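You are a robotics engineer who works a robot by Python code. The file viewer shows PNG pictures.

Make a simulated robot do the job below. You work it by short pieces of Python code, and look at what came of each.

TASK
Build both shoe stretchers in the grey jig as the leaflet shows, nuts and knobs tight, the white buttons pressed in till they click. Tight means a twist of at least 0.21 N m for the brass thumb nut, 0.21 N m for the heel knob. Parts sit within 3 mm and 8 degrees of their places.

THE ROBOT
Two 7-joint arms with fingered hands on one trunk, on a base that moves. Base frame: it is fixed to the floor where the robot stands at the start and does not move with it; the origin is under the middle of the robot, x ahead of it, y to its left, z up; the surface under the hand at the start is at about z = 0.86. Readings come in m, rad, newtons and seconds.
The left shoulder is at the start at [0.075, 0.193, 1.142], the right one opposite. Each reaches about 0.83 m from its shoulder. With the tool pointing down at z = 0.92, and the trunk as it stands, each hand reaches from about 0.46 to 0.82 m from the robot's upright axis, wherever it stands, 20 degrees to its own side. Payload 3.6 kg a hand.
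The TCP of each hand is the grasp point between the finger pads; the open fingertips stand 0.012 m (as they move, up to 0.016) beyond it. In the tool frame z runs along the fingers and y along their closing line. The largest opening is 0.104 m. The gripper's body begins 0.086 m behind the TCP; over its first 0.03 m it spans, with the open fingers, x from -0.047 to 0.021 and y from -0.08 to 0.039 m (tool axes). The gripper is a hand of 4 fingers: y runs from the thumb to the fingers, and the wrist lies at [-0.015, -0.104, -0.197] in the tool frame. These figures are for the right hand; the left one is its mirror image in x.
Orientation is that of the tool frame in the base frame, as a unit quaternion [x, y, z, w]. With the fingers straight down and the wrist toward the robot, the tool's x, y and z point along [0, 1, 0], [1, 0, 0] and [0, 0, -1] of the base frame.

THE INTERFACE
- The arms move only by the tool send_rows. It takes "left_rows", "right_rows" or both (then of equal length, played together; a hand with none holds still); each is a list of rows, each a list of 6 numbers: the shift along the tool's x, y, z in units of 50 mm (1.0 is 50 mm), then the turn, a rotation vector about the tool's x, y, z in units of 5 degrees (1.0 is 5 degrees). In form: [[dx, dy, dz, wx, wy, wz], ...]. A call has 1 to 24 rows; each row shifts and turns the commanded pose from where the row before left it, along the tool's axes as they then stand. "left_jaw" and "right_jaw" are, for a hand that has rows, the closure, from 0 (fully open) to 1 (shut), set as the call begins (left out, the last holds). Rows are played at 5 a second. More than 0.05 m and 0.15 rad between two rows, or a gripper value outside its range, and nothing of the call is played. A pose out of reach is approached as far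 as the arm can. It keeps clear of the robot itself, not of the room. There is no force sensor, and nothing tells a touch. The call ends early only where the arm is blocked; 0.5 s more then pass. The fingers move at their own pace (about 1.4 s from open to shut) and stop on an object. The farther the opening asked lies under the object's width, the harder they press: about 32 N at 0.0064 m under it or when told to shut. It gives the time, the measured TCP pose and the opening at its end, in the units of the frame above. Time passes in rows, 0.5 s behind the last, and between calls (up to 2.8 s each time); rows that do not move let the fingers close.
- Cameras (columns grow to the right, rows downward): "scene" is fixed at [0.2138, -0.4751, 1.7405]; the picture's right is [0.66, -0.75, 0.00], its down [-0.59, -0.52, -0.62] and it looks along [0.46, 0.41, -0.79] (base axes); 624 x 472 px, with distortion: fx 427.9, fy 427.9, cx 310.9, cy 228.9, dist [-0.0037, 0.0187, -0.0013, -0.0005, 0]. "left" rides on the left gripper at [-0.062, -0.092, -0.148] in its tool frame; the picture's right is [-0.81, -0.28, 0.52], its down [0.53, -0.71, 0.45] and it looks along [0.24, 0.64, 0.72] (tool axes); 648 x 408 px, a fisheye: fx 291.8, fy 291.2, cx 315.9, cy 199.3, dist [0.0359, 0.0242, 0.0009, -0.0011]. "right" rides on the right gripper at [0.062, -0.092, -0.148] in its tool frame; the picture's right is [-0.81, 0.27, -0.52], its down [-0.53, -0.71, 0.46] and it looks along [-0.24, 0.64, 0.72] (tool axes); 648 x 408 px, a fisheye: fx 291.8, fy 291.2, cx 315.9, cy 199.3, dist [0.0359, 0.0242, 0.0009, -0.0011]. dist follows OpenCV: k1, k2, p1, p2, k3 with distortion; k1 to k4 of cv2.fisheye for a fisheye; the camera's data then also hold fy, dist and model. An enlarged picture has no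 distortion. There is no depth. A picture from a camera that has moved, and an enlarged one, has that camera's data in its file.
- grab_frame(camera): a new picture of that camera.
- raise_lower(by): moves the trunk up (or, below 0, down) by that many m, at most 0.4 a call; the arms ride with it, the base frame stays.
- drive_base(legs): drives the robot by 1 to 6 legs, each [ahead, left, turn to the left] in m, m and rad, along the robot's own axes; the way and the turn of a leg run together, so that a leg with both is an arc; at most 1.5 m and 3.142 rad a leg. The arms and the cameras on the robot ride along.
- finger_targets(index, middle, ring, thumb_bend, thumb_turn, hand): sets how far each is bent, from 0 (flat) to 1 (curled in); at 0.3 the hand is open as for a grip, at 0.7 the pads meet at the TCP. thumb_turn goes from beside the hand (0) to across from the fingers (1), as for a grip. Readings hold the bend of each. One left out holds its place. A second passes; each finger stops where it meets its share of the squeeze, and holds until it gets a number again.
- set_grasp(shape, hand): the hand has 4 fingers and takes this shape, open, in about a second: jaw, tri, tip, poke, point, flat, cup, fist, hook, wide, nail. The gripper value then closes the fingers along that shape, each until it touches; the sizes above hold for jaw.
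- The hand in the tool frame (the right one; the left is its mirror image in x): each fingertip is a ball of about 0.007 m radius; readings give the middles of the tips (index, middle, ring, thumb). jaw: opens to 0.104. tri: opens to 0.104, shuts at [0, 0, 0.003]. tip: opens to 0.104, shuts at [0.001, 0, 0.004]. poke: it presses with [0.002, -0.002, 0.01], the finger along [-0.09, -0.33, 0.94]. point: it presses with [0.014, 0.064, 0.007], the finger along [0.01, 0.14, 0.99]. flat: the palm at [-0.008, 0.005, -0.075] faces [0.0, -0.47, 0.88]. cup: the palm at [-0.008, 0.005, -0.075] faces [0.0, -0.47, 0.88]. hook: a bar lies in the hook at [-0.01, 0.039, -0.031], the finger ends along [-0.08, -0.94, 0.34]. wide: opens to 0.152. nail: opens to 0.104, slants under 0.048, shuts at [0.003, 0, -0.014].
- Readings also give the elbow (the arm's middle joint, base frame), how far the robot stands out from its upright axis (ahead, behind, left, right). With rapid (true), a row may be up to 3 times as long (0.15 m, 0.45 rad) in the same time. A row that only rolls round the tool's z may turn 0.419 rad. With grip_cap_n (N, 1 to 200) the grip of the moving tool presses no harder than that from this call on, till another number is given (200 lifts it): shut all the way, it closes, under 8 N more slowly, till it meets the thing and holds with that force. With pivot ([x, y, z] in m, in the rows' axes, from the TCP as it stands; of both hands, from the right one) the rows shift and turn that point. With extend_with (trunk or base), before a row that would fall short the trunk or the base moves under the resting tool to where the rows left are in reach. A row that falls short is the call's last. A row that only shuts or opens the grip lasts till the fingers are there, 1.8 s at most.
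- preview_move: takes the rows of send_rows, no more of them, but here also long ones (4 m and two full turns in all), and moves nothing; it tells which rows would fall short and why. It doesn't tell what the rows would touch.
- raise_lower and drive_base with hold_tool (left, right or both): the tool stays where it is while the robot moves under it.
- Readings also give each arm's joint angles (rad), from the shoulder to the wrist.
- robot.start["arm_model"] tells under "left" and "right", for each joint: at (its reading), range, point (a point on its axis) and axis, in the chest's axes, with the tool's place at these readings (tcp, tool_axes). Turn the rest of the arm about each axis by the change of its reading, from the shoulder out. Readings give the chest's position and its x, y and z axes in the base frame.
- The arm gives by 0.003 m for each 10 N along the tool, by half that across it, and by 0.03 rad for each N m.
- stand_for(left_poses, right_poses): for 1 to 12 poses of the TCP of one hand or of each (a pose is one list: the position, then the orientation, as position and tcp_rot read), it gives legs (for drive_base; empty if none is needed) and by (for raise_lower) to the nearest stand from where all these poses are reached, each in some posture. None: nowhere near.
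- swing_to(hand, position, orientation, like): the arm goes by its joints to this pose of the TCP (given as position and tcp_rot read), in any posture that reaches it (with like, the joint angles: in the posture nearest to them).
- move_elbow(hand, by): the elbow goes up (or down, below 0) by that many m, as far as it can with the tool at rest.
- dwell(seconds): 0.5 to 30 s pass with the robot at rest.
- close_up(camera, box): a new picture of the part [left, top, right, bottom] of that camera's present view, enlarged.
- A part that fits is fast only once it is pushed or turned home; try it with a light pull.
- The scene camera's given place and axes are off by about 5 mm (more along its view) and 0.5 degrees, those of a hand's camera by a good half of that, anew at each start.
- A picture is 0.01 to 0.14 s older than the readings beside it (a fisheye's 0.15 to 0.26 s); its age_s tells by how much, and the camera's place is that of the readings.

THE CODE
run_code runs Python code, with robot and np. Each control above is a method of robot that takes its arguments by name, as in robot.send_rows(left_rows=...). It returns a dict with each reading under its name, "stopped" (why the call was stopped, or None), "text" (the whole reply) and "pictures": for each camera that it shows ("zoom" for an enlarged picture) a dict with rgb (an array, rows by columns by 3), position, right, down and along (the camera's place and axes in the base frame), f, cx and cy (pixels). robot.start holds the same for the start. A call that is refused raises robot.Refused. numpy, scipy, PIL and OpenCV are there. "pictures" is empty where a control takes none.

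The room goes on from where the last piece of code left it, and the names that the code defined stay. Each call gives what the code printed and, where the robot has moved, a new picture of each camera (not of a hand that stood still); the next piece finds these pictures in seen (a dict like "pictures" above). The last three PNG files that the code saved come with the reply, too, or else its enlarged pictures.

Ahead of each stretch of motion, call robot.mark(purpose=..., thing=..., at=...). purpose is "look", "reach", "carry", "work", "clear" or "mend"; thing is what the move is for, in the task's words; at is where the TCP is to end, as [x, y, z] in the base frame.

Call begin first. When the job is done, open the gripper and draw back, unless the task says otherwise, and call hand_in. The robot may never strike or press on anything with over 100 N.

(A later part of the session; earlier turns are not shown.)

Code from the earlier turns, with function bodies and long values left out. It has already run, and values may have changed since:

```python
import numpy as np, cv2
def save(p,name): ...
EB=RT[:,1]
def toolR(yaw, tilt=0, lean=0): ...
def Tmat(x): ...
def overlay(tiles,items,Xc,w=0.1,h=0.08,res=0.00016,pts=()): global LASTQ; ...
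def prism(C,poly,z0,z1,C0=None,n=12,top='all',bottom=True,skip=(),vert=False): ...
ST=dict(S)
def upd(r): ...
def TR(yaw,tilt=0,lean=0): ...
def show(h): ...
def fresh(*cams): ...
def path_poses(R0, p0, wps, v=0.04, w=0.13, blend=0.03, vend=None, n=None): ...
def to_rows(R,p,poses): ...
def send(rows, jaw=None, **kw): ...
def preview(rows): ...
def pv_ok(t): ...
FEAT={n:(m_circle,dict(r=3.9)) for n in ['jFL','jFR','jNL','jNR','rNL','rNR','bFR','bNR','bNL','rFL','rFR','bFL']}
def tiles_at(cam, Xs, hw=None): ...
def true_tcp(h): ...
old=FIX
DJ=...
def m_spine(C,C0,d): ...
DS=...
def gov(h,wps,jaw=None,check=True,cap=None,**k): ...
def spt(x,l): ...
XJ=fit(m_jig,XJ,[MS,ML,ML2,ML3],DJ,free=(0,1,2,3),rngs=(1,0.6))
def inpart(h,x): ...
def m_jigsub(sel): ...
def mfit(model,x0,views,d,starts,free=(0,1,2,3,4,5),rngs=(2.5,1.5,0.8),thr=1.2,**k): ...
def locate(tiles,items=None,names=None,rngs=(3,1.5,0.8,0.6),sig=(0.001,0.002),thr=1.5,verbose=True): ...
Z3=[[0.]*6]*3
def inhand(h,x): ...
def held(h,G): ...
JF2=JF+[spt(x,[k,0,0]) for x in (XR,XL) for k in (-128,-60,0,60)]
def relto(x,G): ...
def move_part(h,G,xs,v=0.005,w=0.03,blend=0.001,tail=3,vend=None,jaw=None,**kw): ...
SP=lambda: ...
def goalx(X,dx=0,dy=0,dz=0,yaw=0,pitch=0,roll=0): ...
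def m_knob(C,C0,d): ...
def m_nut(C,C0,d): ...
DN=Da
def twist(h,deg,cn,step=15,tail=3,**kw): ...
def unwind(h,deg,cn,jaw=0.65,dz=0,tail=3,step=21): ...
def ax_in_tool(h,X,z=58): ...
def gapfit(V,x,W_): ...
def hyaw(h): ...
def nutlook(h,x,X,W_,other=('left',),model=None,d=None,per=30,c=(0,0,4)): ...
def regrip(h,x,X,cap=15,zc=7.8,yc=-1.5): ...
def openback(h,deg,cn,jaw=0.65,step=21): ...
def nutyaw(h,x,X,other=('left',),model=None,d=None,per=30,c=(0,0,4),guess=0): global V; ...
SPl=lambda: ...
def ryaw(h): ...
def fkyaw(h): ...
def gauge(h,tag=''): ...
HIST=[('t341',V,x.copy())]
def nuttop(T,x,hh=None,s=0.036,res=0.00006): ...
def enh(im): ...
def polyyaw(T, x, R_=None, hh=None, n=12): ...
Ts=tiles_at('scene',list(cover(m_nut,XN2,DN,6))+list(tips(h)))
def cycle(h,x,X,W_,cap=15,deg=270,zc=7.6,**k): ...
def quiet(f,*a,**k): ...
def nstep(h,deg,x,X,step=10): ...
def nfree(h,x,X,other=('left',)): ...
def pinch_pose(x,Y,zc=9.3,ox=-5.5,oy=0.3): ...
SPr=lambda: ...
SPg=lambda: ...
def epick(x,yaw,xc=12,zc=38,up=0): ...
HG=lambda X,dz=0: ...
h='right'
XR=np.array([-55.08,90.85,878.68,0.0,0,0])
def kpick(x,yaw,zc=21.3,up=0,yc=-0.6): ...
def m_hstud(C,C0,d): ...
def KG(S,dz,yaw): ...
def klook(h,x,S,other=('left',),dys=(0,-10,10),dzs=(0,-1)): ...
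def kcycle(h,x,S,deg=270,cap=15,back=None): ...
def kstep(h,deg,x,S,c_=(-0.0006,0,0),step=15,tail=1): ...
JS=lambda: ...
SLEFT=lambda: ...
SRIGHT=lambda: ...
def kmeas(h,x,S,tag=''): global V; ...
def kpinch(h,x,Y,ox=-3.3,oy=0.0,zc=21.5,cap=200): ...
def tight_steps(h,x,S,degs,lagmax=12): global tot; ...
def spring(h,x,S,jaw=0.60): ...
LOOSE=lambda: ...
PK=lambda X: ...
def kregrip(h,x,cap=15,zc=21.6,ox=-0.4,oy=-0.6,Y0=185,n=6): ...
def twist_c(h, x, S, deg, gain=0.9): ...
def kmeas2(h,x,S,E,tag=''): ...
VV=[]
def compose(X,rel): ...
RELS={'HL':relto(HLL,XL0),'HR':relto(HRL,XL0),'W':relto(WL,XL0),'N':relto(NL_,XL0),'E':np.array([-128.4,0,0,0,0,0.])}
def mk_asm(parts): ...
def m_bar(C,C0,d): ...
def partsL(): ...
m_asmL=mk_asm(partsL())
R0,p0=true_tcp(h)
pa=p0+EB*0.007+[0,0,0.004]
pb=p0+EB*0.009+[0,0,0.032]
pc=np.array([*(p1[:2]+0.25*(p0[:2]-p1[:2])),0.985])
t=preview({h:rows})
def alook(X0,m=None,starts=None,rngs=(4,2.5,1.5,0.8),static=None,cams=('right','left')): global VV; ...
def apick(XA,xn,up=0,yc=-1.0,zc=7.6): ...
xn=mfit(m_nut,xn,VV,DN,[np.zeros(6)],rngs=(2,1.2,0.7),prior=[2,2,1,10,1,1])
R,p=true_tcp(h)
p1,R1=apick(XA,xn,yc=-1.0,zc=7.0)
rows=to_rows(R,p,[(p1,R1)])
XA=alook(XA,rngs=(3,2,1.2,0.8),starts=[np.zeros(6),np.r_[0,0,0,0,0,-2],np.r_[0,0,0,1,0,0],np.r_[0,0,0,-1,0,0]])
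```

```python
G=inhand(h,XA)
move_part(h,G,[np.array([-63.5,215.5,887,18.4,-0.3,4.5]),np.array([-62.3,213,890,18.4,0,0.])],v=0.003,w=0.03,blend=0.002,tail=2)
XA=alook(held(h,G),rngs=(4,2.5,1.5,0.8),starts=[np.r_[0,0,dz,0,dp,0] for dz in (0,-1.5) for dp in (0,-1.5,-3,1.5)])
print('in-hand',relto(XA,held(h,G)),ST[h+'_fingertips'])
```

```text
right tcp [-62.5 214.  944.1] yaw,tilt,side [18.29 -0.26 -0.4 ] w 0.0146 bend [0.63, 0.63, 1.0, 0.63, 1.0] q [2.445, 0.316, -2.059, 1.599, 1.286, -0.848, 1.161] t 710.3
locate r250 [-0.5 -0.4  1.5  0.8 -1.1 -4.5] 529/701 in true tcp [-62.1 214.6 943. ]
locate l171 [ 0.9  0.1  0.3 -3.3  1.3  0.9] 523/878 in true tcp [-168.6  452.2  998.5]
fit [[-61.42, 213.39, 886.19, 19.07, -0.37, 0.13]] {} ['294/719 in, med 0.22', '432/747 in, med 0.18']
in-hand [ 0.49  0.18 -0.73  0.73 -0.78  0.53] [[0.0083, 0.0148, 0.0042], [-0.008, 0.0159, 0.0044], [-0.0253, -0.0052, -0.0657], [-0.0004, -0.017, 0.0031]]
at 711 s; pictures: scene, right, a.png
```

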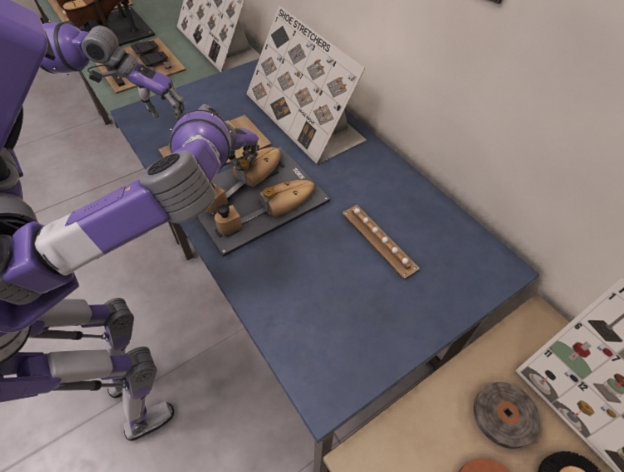

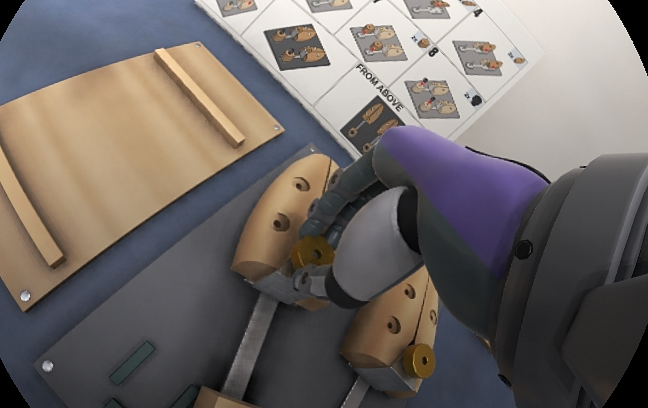

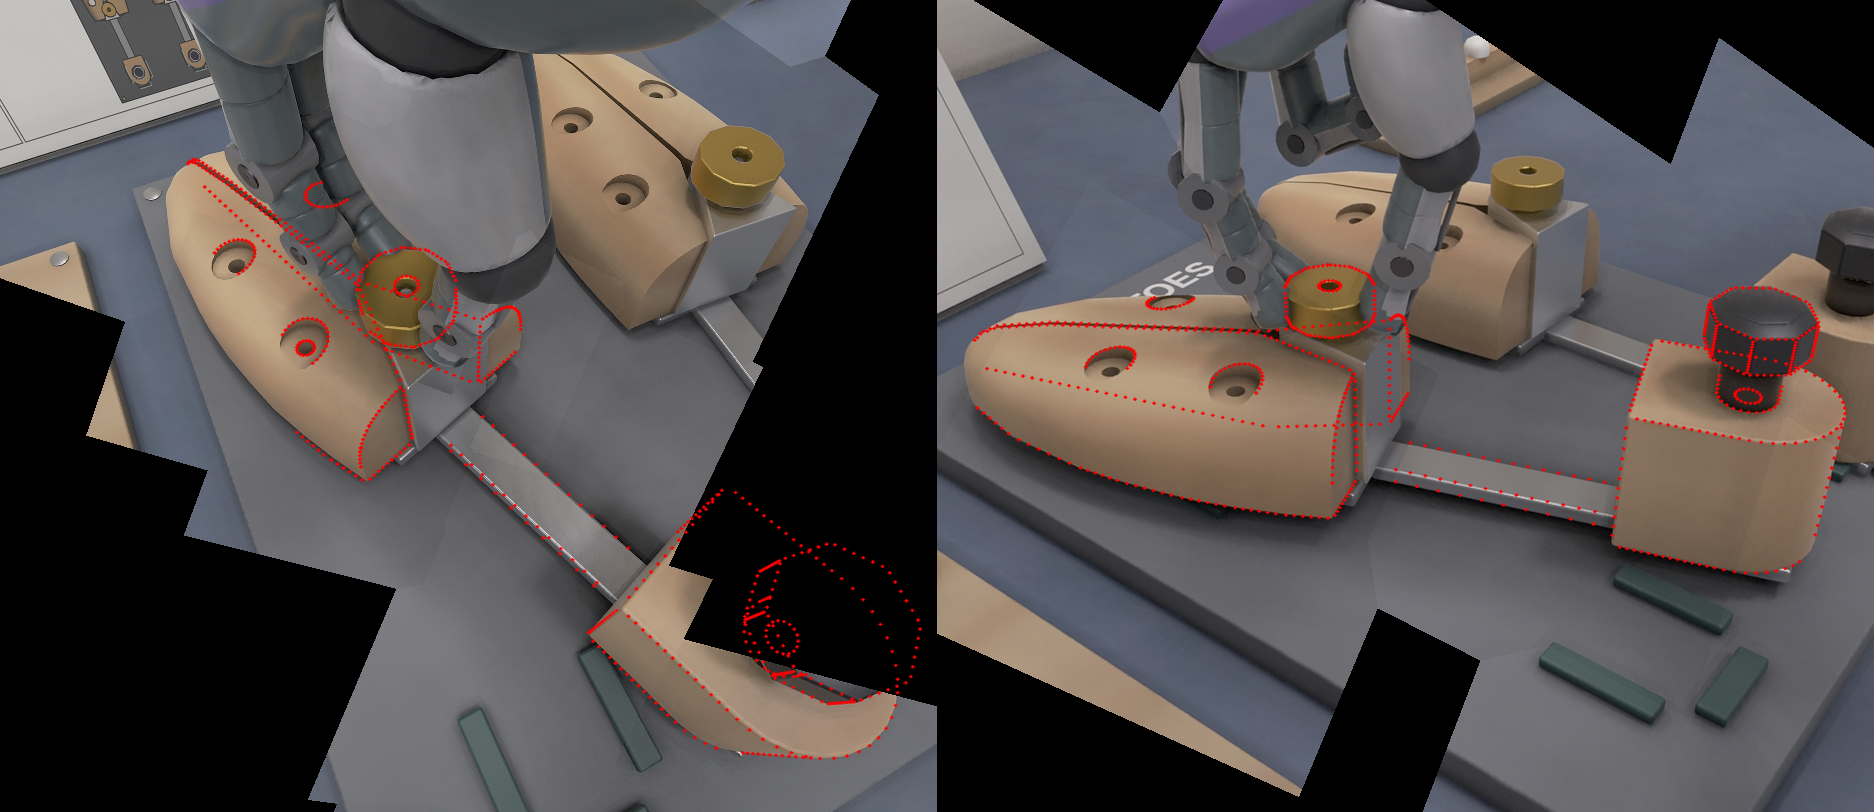

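```python
XG=compose(XJ,[21.98,DJ['lane'],0,0,0,0]); XG[2]=878.68; print(XJ,XG)
G=inhand(h,XA)
move_part(h,G,[np.array([-61,214.5,887.5,16,0,0.]),XG+[0,0,8.3,0,0,0]],v=0.004,w=0.035,blend=0.001,tail=3)
XA=alook(held(h,G),rngs=(4,2.5,1.5,0.8),starts=[np.r_[0,0,0,dw,dp,0] for dw in (0,1,-1) for dp in (0,-1)])
print('in-hand',relto(XA,held(h,G)),'goal',relto(XA,XG),ST[h+'_fingertips'])
```

```text
[-77.5695 156.5279 873.7878   0.1984   0.       0.    ] [-55.8187 222.7474 878.68     0.1984   0.       0.    ]
right tcp [-57.2 222.4 947.3] yaw,tilt,side [-0.88 -0.19 -0.43] w 0.013 bend [0.63, 0.63, 1.0, 0.63, 1.0] q [2.416, 0.215, -2.004, 1.532, 1.234, -1.098, 1.485] t 714.8
locate r252 [ 0.1 -1.1  0.1  1.  -0.6 -0.4] 384/496 in true tcp [-56.2 222.9 947.1]
locate l172 [ 1.1  0.1  0.8 -2.5  0.8  0.9] 516/801 in true tcp [-168.3  452.   998. ]
fit [[-56.01, 221.52, 890.08, -1.1, -0.77, -1.56]] {} ['220/713 in, med 0.26', '460/735 in, med 0.15']
in-hand [-0.04 -0.05 -0.24 -0.82 -0.42 -1.81] goal [-0.2  -1.23 11.4  -1.3  -0.77 -1.56] [[0.0101, 0.0141, 0.0046], [-0.0068, 0.017, 0.0031], [-0.0253, -0.0052, -0.0657], [0.0014, -0.0173, 0.0032]]
at 715 s; pictures: scene, right, a.png
```

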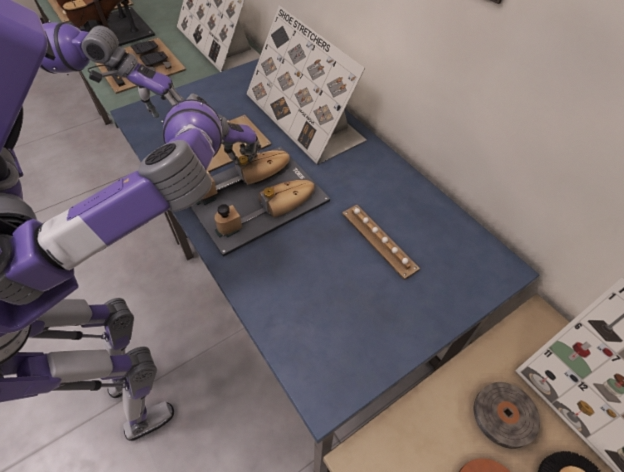

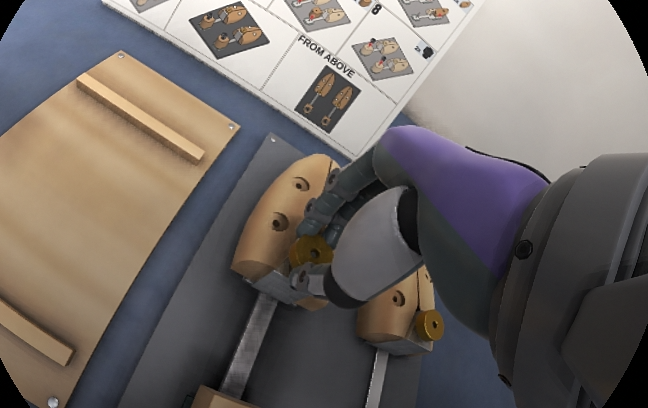

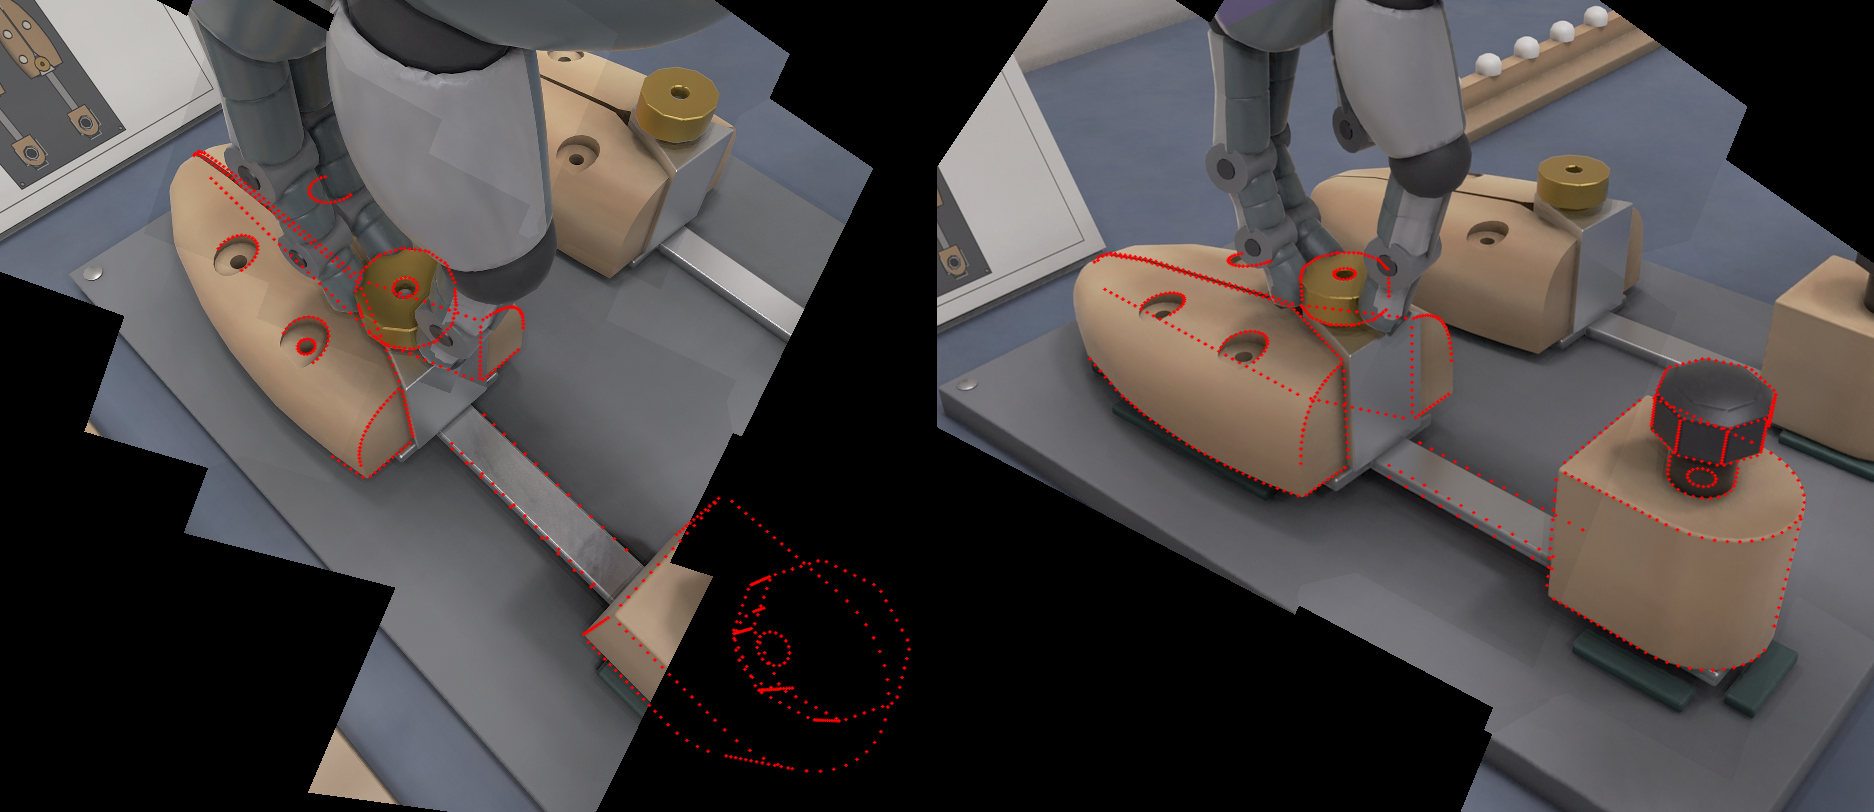

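```python
G=inhand(h,XA)
move_part(h,G,[XG+[0,0,5.3,0,0,0]],v=0.002,w=0.012,tail=3)
XA=alook(held(h,G),rngs=(3,2,1.2,0.7),starts=[np.r_[0,0,0,dw,0,dr] for dw in (0,0.8,-0.8) for dr in (0,1)])
print('in-hand',relto(XA,held(h,G)),'goal',relto(XA,XG),ST[h+'_fingertips'])
def ends(X): return [relto(compose(X,[dx,0,-5,0,0,0]),compose(XG,[dx,0,-5,0,0,0]))[:3].tolist() for dx in (100,10,-125)]
print(ends(XA))
```

```text
right tcp [-54.4 222.2 942.7] yaw,tilt,side [ 0.6  -1.08  0.85] w 0.0135 bend [0.63, 0.63, 1.0, 0.62, 1.0] q [2.396, 0.23, -1.997, 1.52, 1.243, -1.065, 1.445] t 716.9
locate r253 [-0.  -0.4  1.9  0.5 -0.  -3.7] 385/519 in true tcp [-54.3 222.1 940.5]
locate l172 [ 1.  -0.   0.4 -3.2  0.9  1.2] 540/822 in true tcp [-168.5  452.1  998.4]
fit [[-54.93, 221.4, 884.17, 2.19, 0.07, -0.48]] {} ['245/713 in, med 0.24', '427/723 in, med 0.17']
in-hand [ 0.08 -0.27  0.76  1.69 -0.12  0.06] goal [ 0.89 -1.36  5.49  1.99  0.07 -0.48] [[0.0101, 0.0141, 0.0046], [-0.0066, 0.0161, 0.0031], [-0.0253, -0.0052, -0.0657], [0.0014, -0.0173, 0.0032]]
[[0.82, 2.07, 5.37], [0.88, -1.05, 5.48], [0.96, -5.73, 5.65]]
at 717 s; pictures: scene, right, a.png
```

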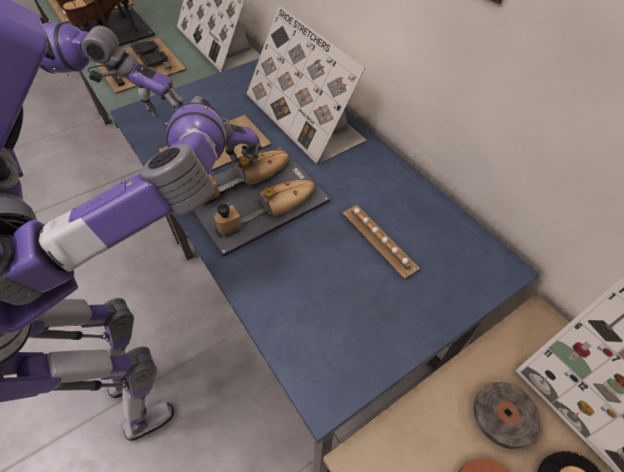

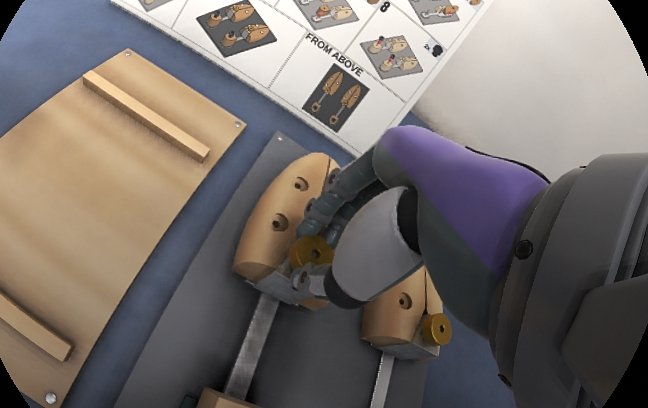

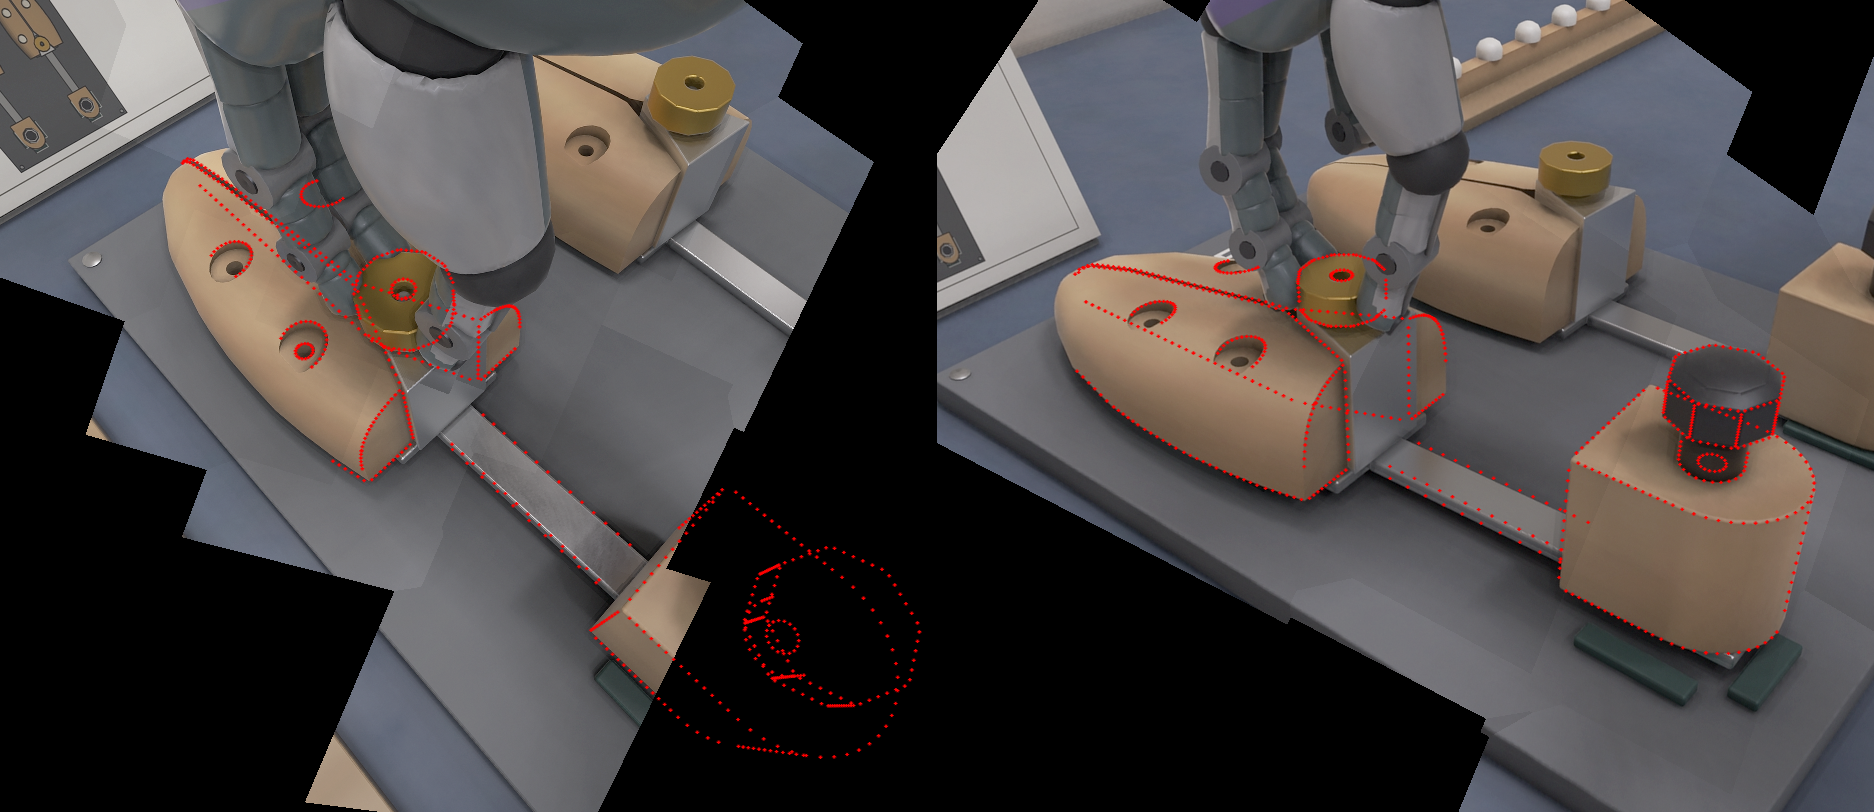

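```python
G=inhand(h,XA)
move_part(h,G,[goalx(XG,dz=4.6,yaw=1.2,pitch=-0.9),goalx(XG,dz=4.0,yaw=0.2,pitch=-1.3),goalx(XG,dz=3.9,yaw=-0.6,pitch=-1.3)],v=0.002,w=0.006,tail=3)
XA=alook(held(h,G),rngs=(3,2,1.2,0.7),starts=[np.r_[0,0,0,dw,dp,0] for dw in (0,0.8,-0.8,1.6) for dp in (0,1)])
print('in-hand',relto(XA,held(h,G)),'goal',relto(XA,XG),ST[h+'_fingertips']); print(ends(XA))
```

```text
right tcp [-57.8 222.2 940.9] yaw,tilt,side [-2.02 -0.    1.72] w 0.0141 bend [0.63, 0.63, 1.0, 0.63, 1.0] q [2.395, 0.23, -2.0, 1.553, 1.194, -1.086, 1.543] t 719.8
locate r254 [-0.9 -0.6  0.9  2.3 -1.2 -1.2] 362/498 in true tcp [-57.  224.1 940. ]
locate l173 [ 1.3  0.2  0.2 -2.7  0.2  1. ] 520/836 in true tcp [-168.5  452.   998.2]
fit [[-56.52, 221.91, 882.97, 0.87, -0.18, -0.58]] {} ['259/713 in, med 0.18', '471/735 in, med 0.17']
in-hand [-0.28 -2.56 -0.7   1.43  1.17 -1.13] goal [-0.7  -0.83  4.29  0.67 -0.18 -0.58] [[0.0101, 0.0141, 0.0046], [-0.011, 0.0163, 0.004], [-0.0253, -0.0052, -0.0657], [0.0002, -0.017, 0.0026]]
[[-0.69, 0.28, 4.6], [-0.69, -0.77, 4.32], [-0.68, -2.34, 3.9]]
at 720 s; pictures: scene, a.png
```

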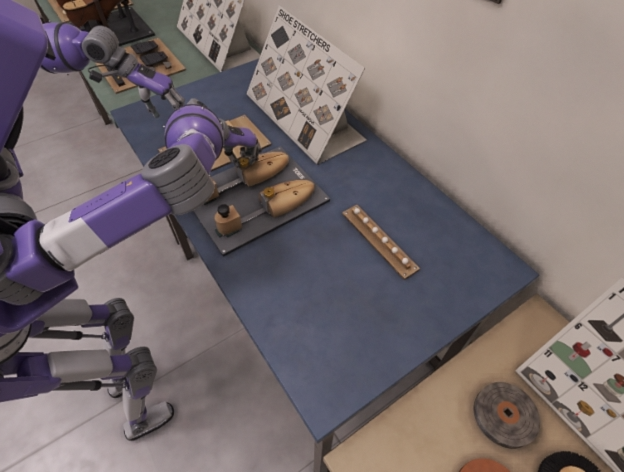

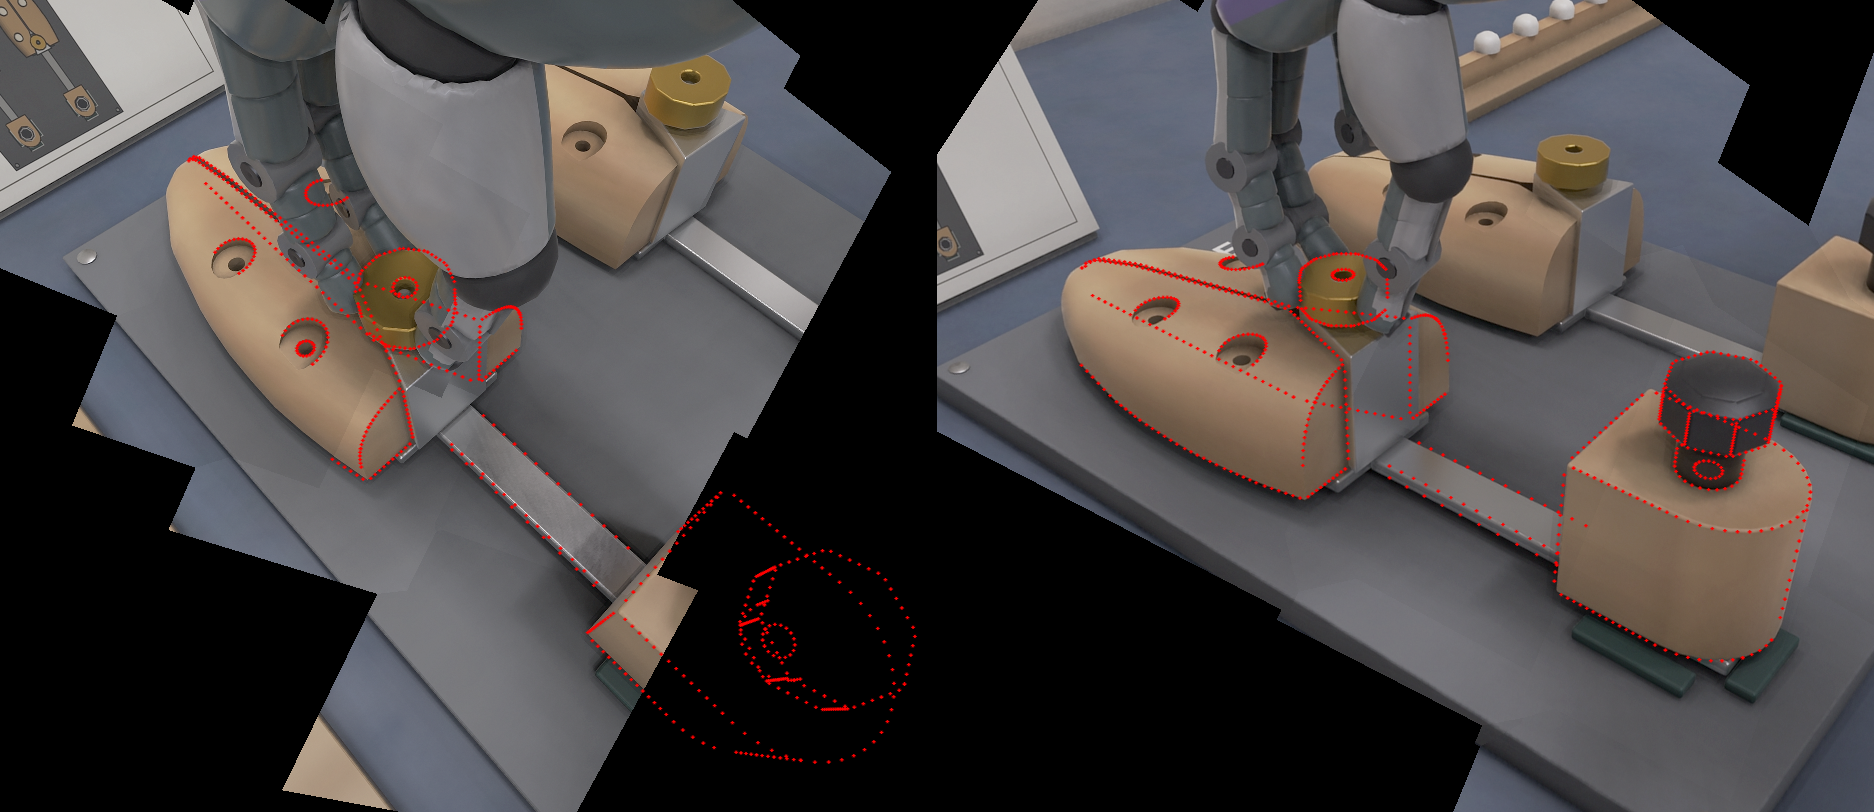

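```python
G=inhand(h,XA)
move_part(h,G,[goalx(XG,dx=0.2,dy=0.3,dz=3.9,yaw=-0.9,pitch=-0.4)],v=0.002,w=0.007,tail=3)
XA=alook(held(h,G),rngs=(3,2,1.2,0.7),starts=[np.r_[0,0,dz,dw,dp,0] for dw in (0,0.8,1.6) for dp,dz in ((0,0),(-1,-0.5))])
print('in-hand',relto(XA,held(h,G)),'goal',relto(XA,XG),ST[h+'_fingertips']); print(ends(XA))
```

```text
right tcp [-57.9 222.4 941. ] yaw,tilt,side [-3.43  0.43  1.95] w 0.0135 bend [0.63, 0.65, 1.0, 0.63, 1.0] q [2.395, 0.225, -2.0, 1.555, 1.189, -1.1, 1.574] t 721.7
locate r255 [-0.6 -1.6  0.9  1.5  0.7 -0.5] 370/480 in true tcp [-57.  224.5 939.8]
locate l174 [ 1.3 -0.1  0.3 -3.2  0.3  1.1] 517/826 in true tcp [-168.6  451.9  998.4]
fit [[-56.55, 222.46, 882.4, 0.85, -0.05, -1.17]] {} ['223/713 in, med 0.22', '457/735 in, med 0.16']
in-hand [-0.15  0.02 -0.33  1.55  0.3  -0.75] goal [-0.73 -0.29  3.72  0.65 -0.05 -1.17] [[0.0115, 0.0136, 0.0043], [-0.0112, 0.016, 0.0025], [-0.0253, -0.0052, -0.0657], [0.0018, -0.0163, 0.0027]]
[[-0.74, 0.75, 3.81], [-0.73, -0.28, 3.73], [-0.72, -1.81, 3.61]]
at 722 s; pictures: scene, a.png
```

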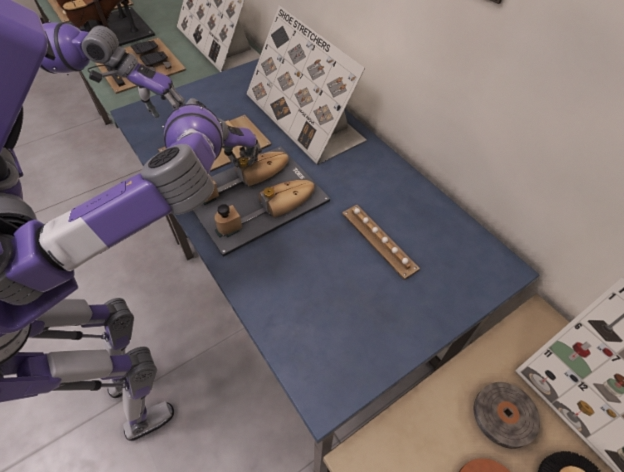

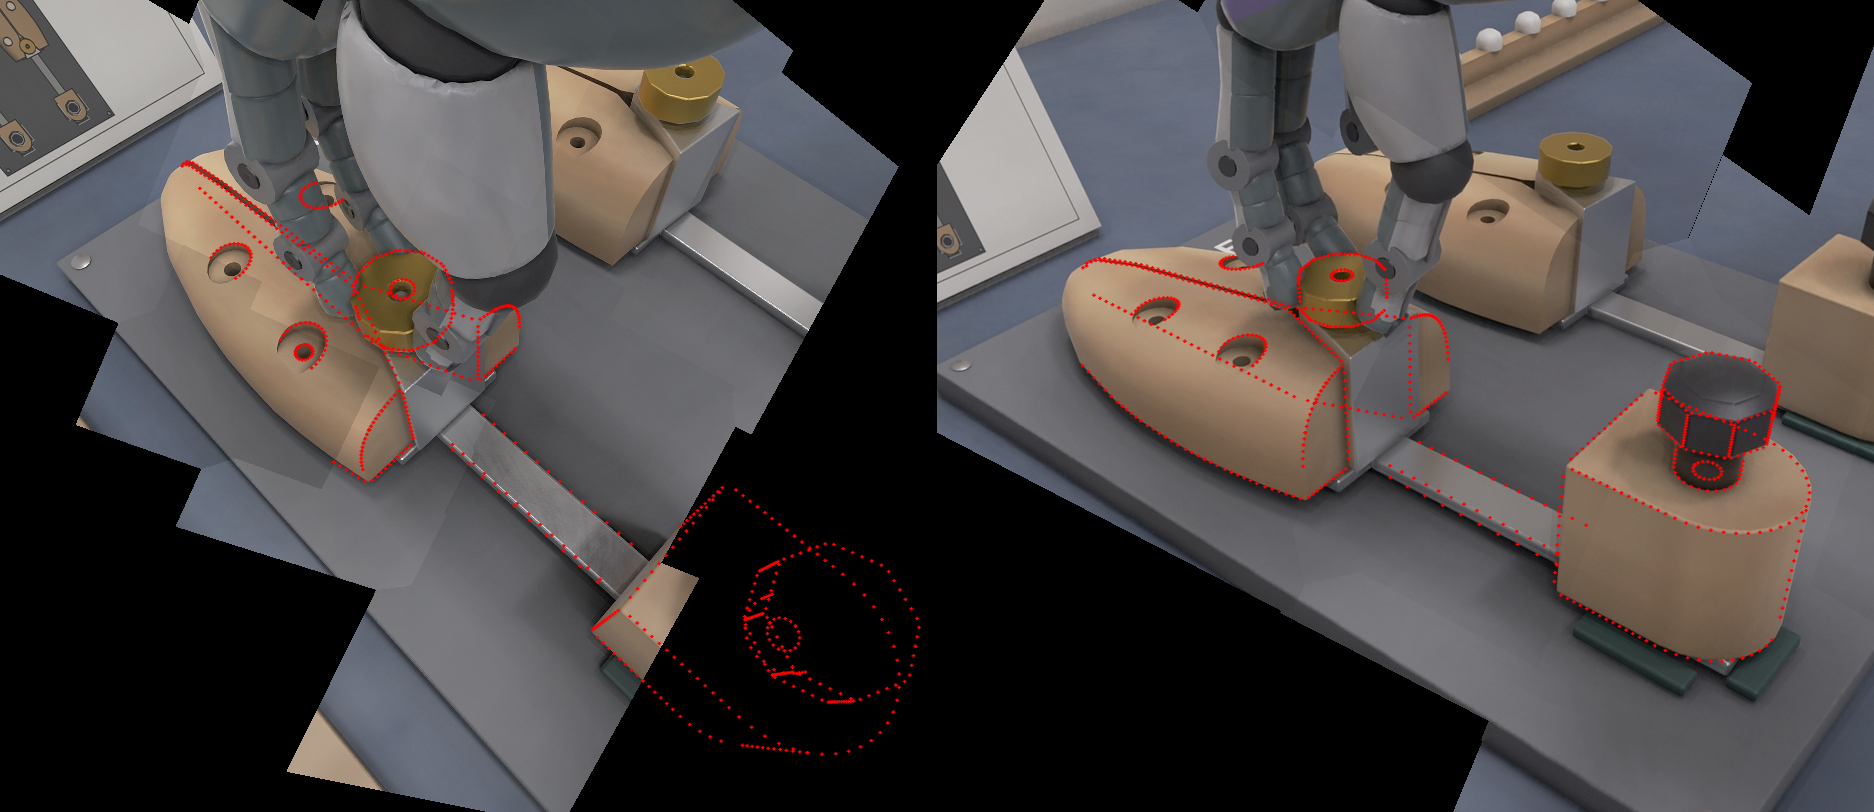

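```python
cx=ax_in_tool(h,XA,53); print(cx)
r=upd(robot.send_rows(right_rows=[[0,0,0,0,0,0.2]]*4+Z3,pivot=[float(cx[0]),float(cx[1]),0.0])); fresh(h); show(h)
XA=alook(XA,rngs=(3,2,1.2,0.7),starts=[np.r_[0,0,dz,dw,dp,0] for dw in (0,-0.8,-1.6,-3) for dp,dz in ((0,0),(-1.2,-1),(0,-3))])
print('goal',relto(XA,XG),ST[h+'_fingertips']); print(ends(XA))
```

```text
[-0.0011  0.0004  0.0044]
right tcp [-56.7 225.1 940.6] yaw,tilt,side [-7.21  0.4   2.22] w 0.0137 bend [0.65, 0.62, 1.0, 0.63, 1.0] q [2.391, 0.206, -1.995, 1.538, 1.194, -1.141, 1.628] t 723.4
locate r256 [-0.9 -0.4  1.4  0.8  0.3  0.4] 319/472 in true tcp [-56.1 224.9 940.4]
locate l175 [ 1.3 -0.1  0.4 -3.1  0.4  1.2] 520/814 in true tcp [-168.5  452.   998.3]
fit [[-57.11, 219.76, 882.89, -0.83, 0.1, -2.11]] {} ['188/713 in, med 0.22', '481/735 in, med 0.16']
goal [-1.3  -2.98  4.21 -1.03  0.1  -2.11] [[0.0085, 0.0129, 0.0047], [-0.0097, 0.0178, 0.0035], [-0.0253, -0.0052, -0.0657], [-0.001, -0.0173, 0.0028]]
[[-1.33, -4.96, 4.03], [-1.32, -3.35, 4.19], [-1.3, -0.92, 4.44]]
at 723 s; pictures: scene, right, a.png
```

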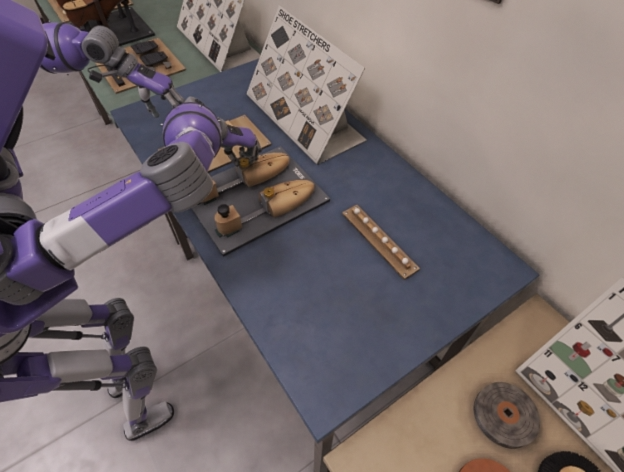

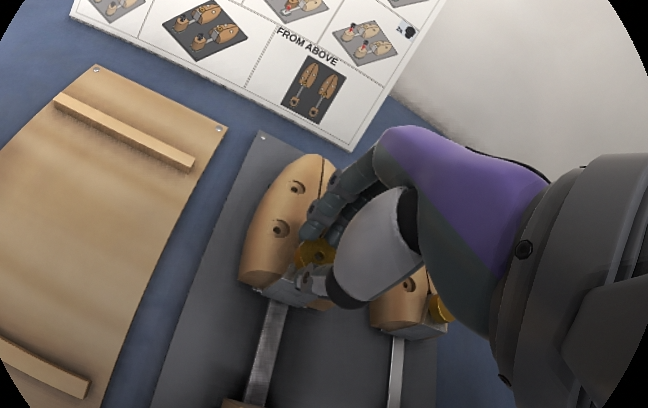

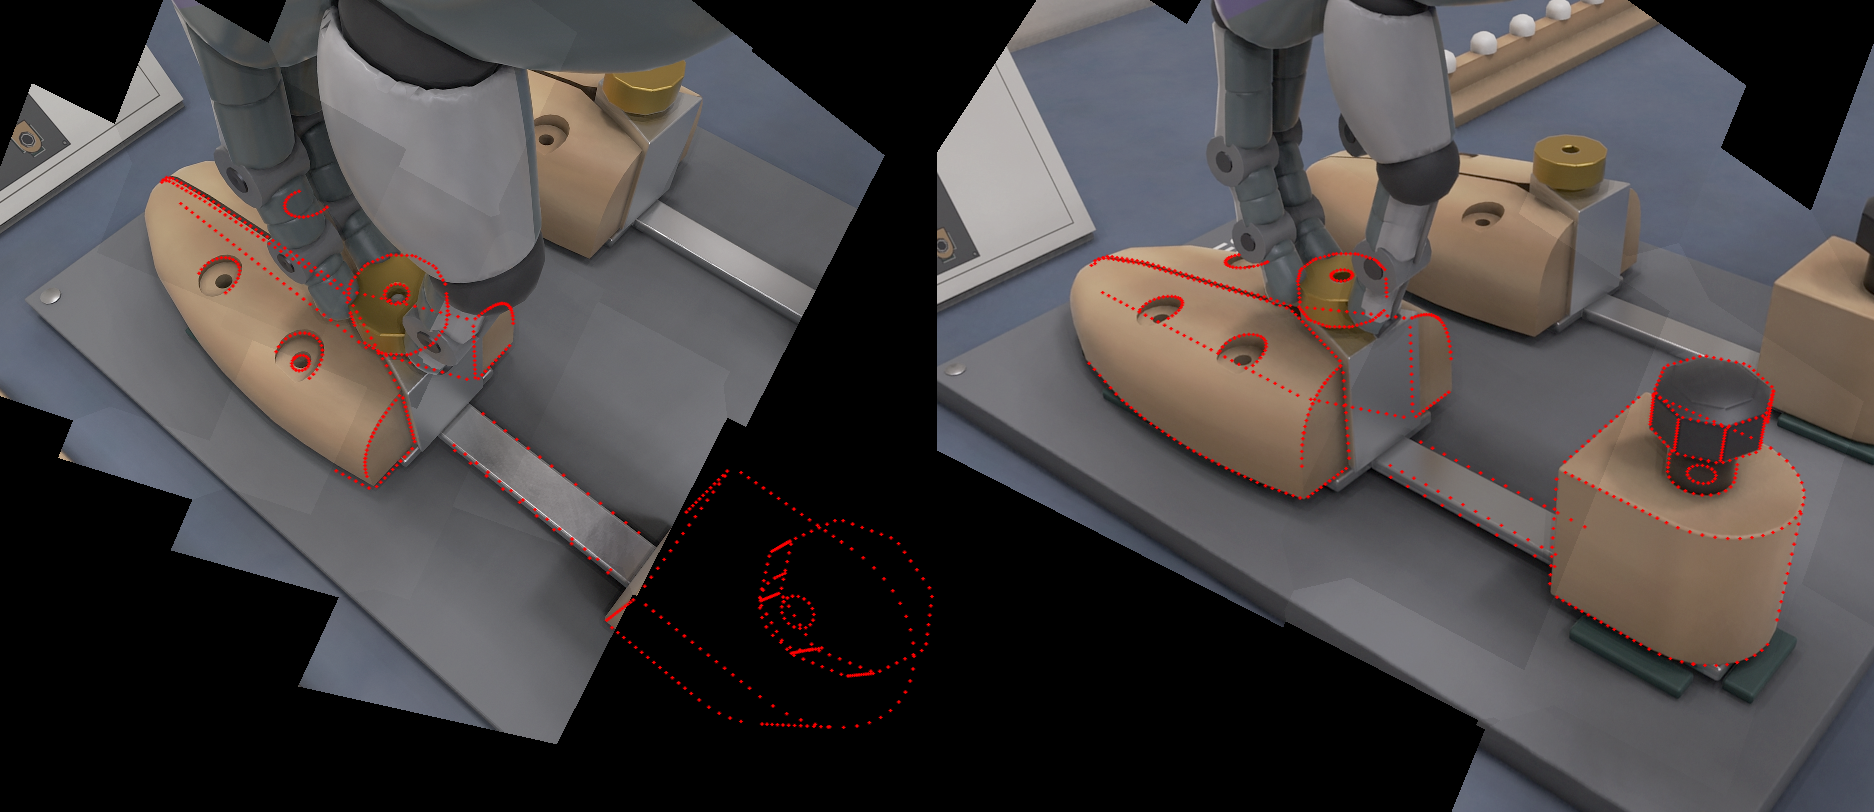

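```python
def m_hplate(C,C0,d):
    w=DS['rw']; return prism(C,[(DS['xe'],-w),(DS['xh'],-w),(DS['xh'],w),(DS['xe'],w)],-DS['t'],0,n=14,top='all')
def heelzoom(X,name='b.png'):
    T=tiles_at('left',[spt(XG,[-140,12,0]),spt(XG,[-110,18,0]),spt(XG,[0,24,0]),spt(XG,[-150,-10,0])])
    its=[(m_hplate,X,{}),(m_jigsub(('L1','L4','L5')),XJ,DJ)]
    a=[overlay(T,it,spt(XG,[-135,10,0]),0.07,0.035,0.00008) for it in ([],its)]
    b=[overlay(T,it,spt(XG,[-10,20,0]),0.07,0.035,0.00008) for it in ([],[(m_spine,X,DS),(m_jigsub(('L2',)),XJ,DJ)])]
    save(np.vstack([np.hstack(a),np.hstack(b)]),name)
heelzoom(XA)
```

```text
at 723 s; pictures: b.png
```

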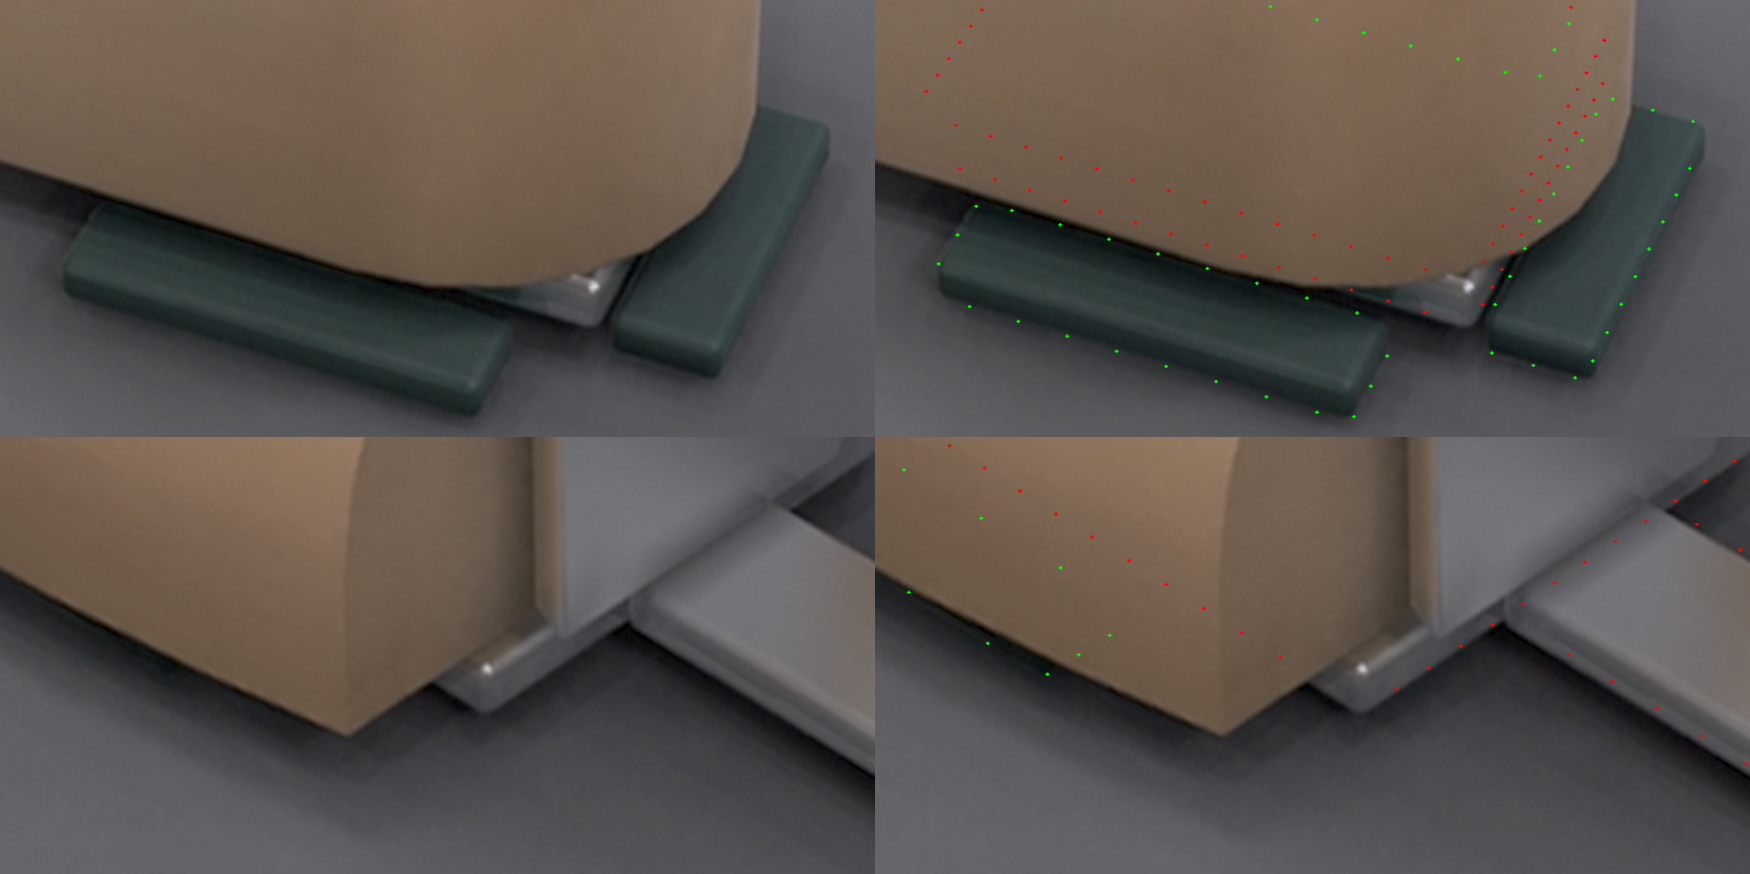

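```python
m_asm0=mk_asm([p for p in partsL() if p[0] is not m_knob])
old=[e for e in HIST if 690<e[0]<695]; print([e[0] for e in old])
Vo=old[0][1]
for vs,nm in ((Vo[1:],'left only'),(Vo,'both')):
    Xs=quiet(mfit,m_asm0,XG+[-0.7,0,0,0,0,0],vs,{},[np.zeros(6)],rngs=(2,1.2,0.7)); print(nm,relto(Xs,XG))
for nm,(mod,rel,dd) in zip(('HL','HR','N','E'),partsL()[:4]):
    print(nm,relto(quiet(mfit,mod,compose(Xs,rel),Vo,dd,[np.zeros(6)],rngs=(2,1.2,0.7)),XG))
fresh('scene'); Ts=tiles_at('scene',[spt(XA,[dx,dy,20]) for dx in (-150,-110,-60,0,50,110) for dy in (-30,30)]+[spt(XR,[50,0,20])]+list(JF2))
locate(Ts,SRIGHT(),[n for n in FEAT if n[0] in 'jr'],rngs=(2.5,1.5,0.8,0.6)) if False else None
for vs,nm in (([VV[1]],'left'),([VV[0]],'right'),([VV[1],Ts],'left+scene'),([VV[0],Ts],'right+scene')):
    Xs=quiet(mfit,m_asmL,XA,vs,{},[np.zeros(6),np.r_[0,-2,-1.7,0,0,0]],rngs=(2.5,1.5,0.8)); print(nm,relto(Xs,XG),ends(Xs))
save(overlay(Ts,[(m_asmL,XA,{}),(m_asm0,XR,{}),(m_jigsub(('L','R')),XJ,DJ)],spt(XA,[-25,-40,20]),0.34,0.28,0.00024),'a.png')
```

```text
Traceback (most recent call last):
  File "code255", line 2, in <module>
    old=[e for e in HIST if 690<e[0]<695]; print([e[0] for e in old])
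                            ^^^^^^^^^^^^
TypeError: '<' not supported between instances of 'int' and 'str'
at 723 s; pictures: none, as the robot has not moved
```

```python
m_asm0=mk_asm([p for p in partsL() if p[0] is not m_knob])
old=[e for e in HIST if not isinstance(e[0],str) and 690<e[0]<695]; print([e[0] for e in old])
Vo=old[0][1]
for vs,nm in ((Vo[1:],'left only'),(Vo,'both')):
    Xs=quiet(mfit,m_asm0,XG+[-0.7,0,0,0,0,0],vs,{},[np.zeros(6)],rngs=(2,1.2,0.7)); print(nm,relto(Xs,XG))
for nm,(mod,rel,dd) in zip(('HL','HR','N','E'),partsL()[:4]):
    print(nm,relto(quiet(mfit,mod,compose(Xs,rel),Vo,dd,[np.zeros(6)],rngs=(2,1.2,0.7)),XG))
fresh('scene'); Ts=tiles_at('scene',[spt(XA,[dx,dy,20]) for dx in (-150,-110,-60,0,50,110) for dy in (-30,30)]+[spt(XR,[50,0,20])]+list(JF2))
for vs,nm in (([VV[1]],'left'),([VV[0]],'right'),([VV[1],Ts],'left+scene'),([VV[0],Ts],'right+scene')):
    Xs=quiet(mfit,m_asmL,XA,vs,{},[np.zeros(6),np.r_[0,-2,-1.7,0,0,0]],rngs=(2.5,1.5,0.8)); print(nm,relto(Xs,XG),ends(Xs))
save(overlay(Ts,[(m_asmL,XA,{}),(m_asm0,XR,{}),(m_jigsub(('L','R')),XJ,DJ)],spt(XA,[-25,-40,20]),0.34,0.28,0.00024),'a.png')
```

```text
[692.1, 693.9]
left only [-1.91  1.64  1.19 -0.1   0.26  0.75]
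both [-0.67  0.14 -0.01  0.04 -0.06  0.09]
HL [-0.71  0.96  0.11 -0.62  0.15  0.01]
HR [-1.57  1.39  0.35 -0.68  0.25  0.21]
N [-1.77  1.15 47.14 23.85 -0.35 -0.37]
E [-129.47    0.08   -0.11   -0.18    0.54    0.04]
left [-1.59 -2.73  4.41 -1.12  0.17 -2.09] [[-1.63, -4.87, 4.11], [-1.61, -3.11, 4.39], [-1.58, -0.46, 4.79]]
right [-0.22 -3.93  2.74 -1.44  0.04 -1.52] [[-0.26, -6.56, 2.67], [-0.23, -4.31, 2.74], [-0.19, -0.92, 2.84]]
left+scene [-0.77 -3.9   3.32 -0.99  0.04 -2.05] [[-0.79, -5.81, 3.25], [-0.77, -4.25, 3.31], [-0.75, -1.91, 3.41]]
right+scene [-0.48 -3.81  3.19 -1.36 -0.33 -2.05] [[-0.49, -6.36, 3.77], [-0.46, -4.23, 3.25], [-0.42, -1.03, 2.47]]
at 723 s; pictures: a.png
```

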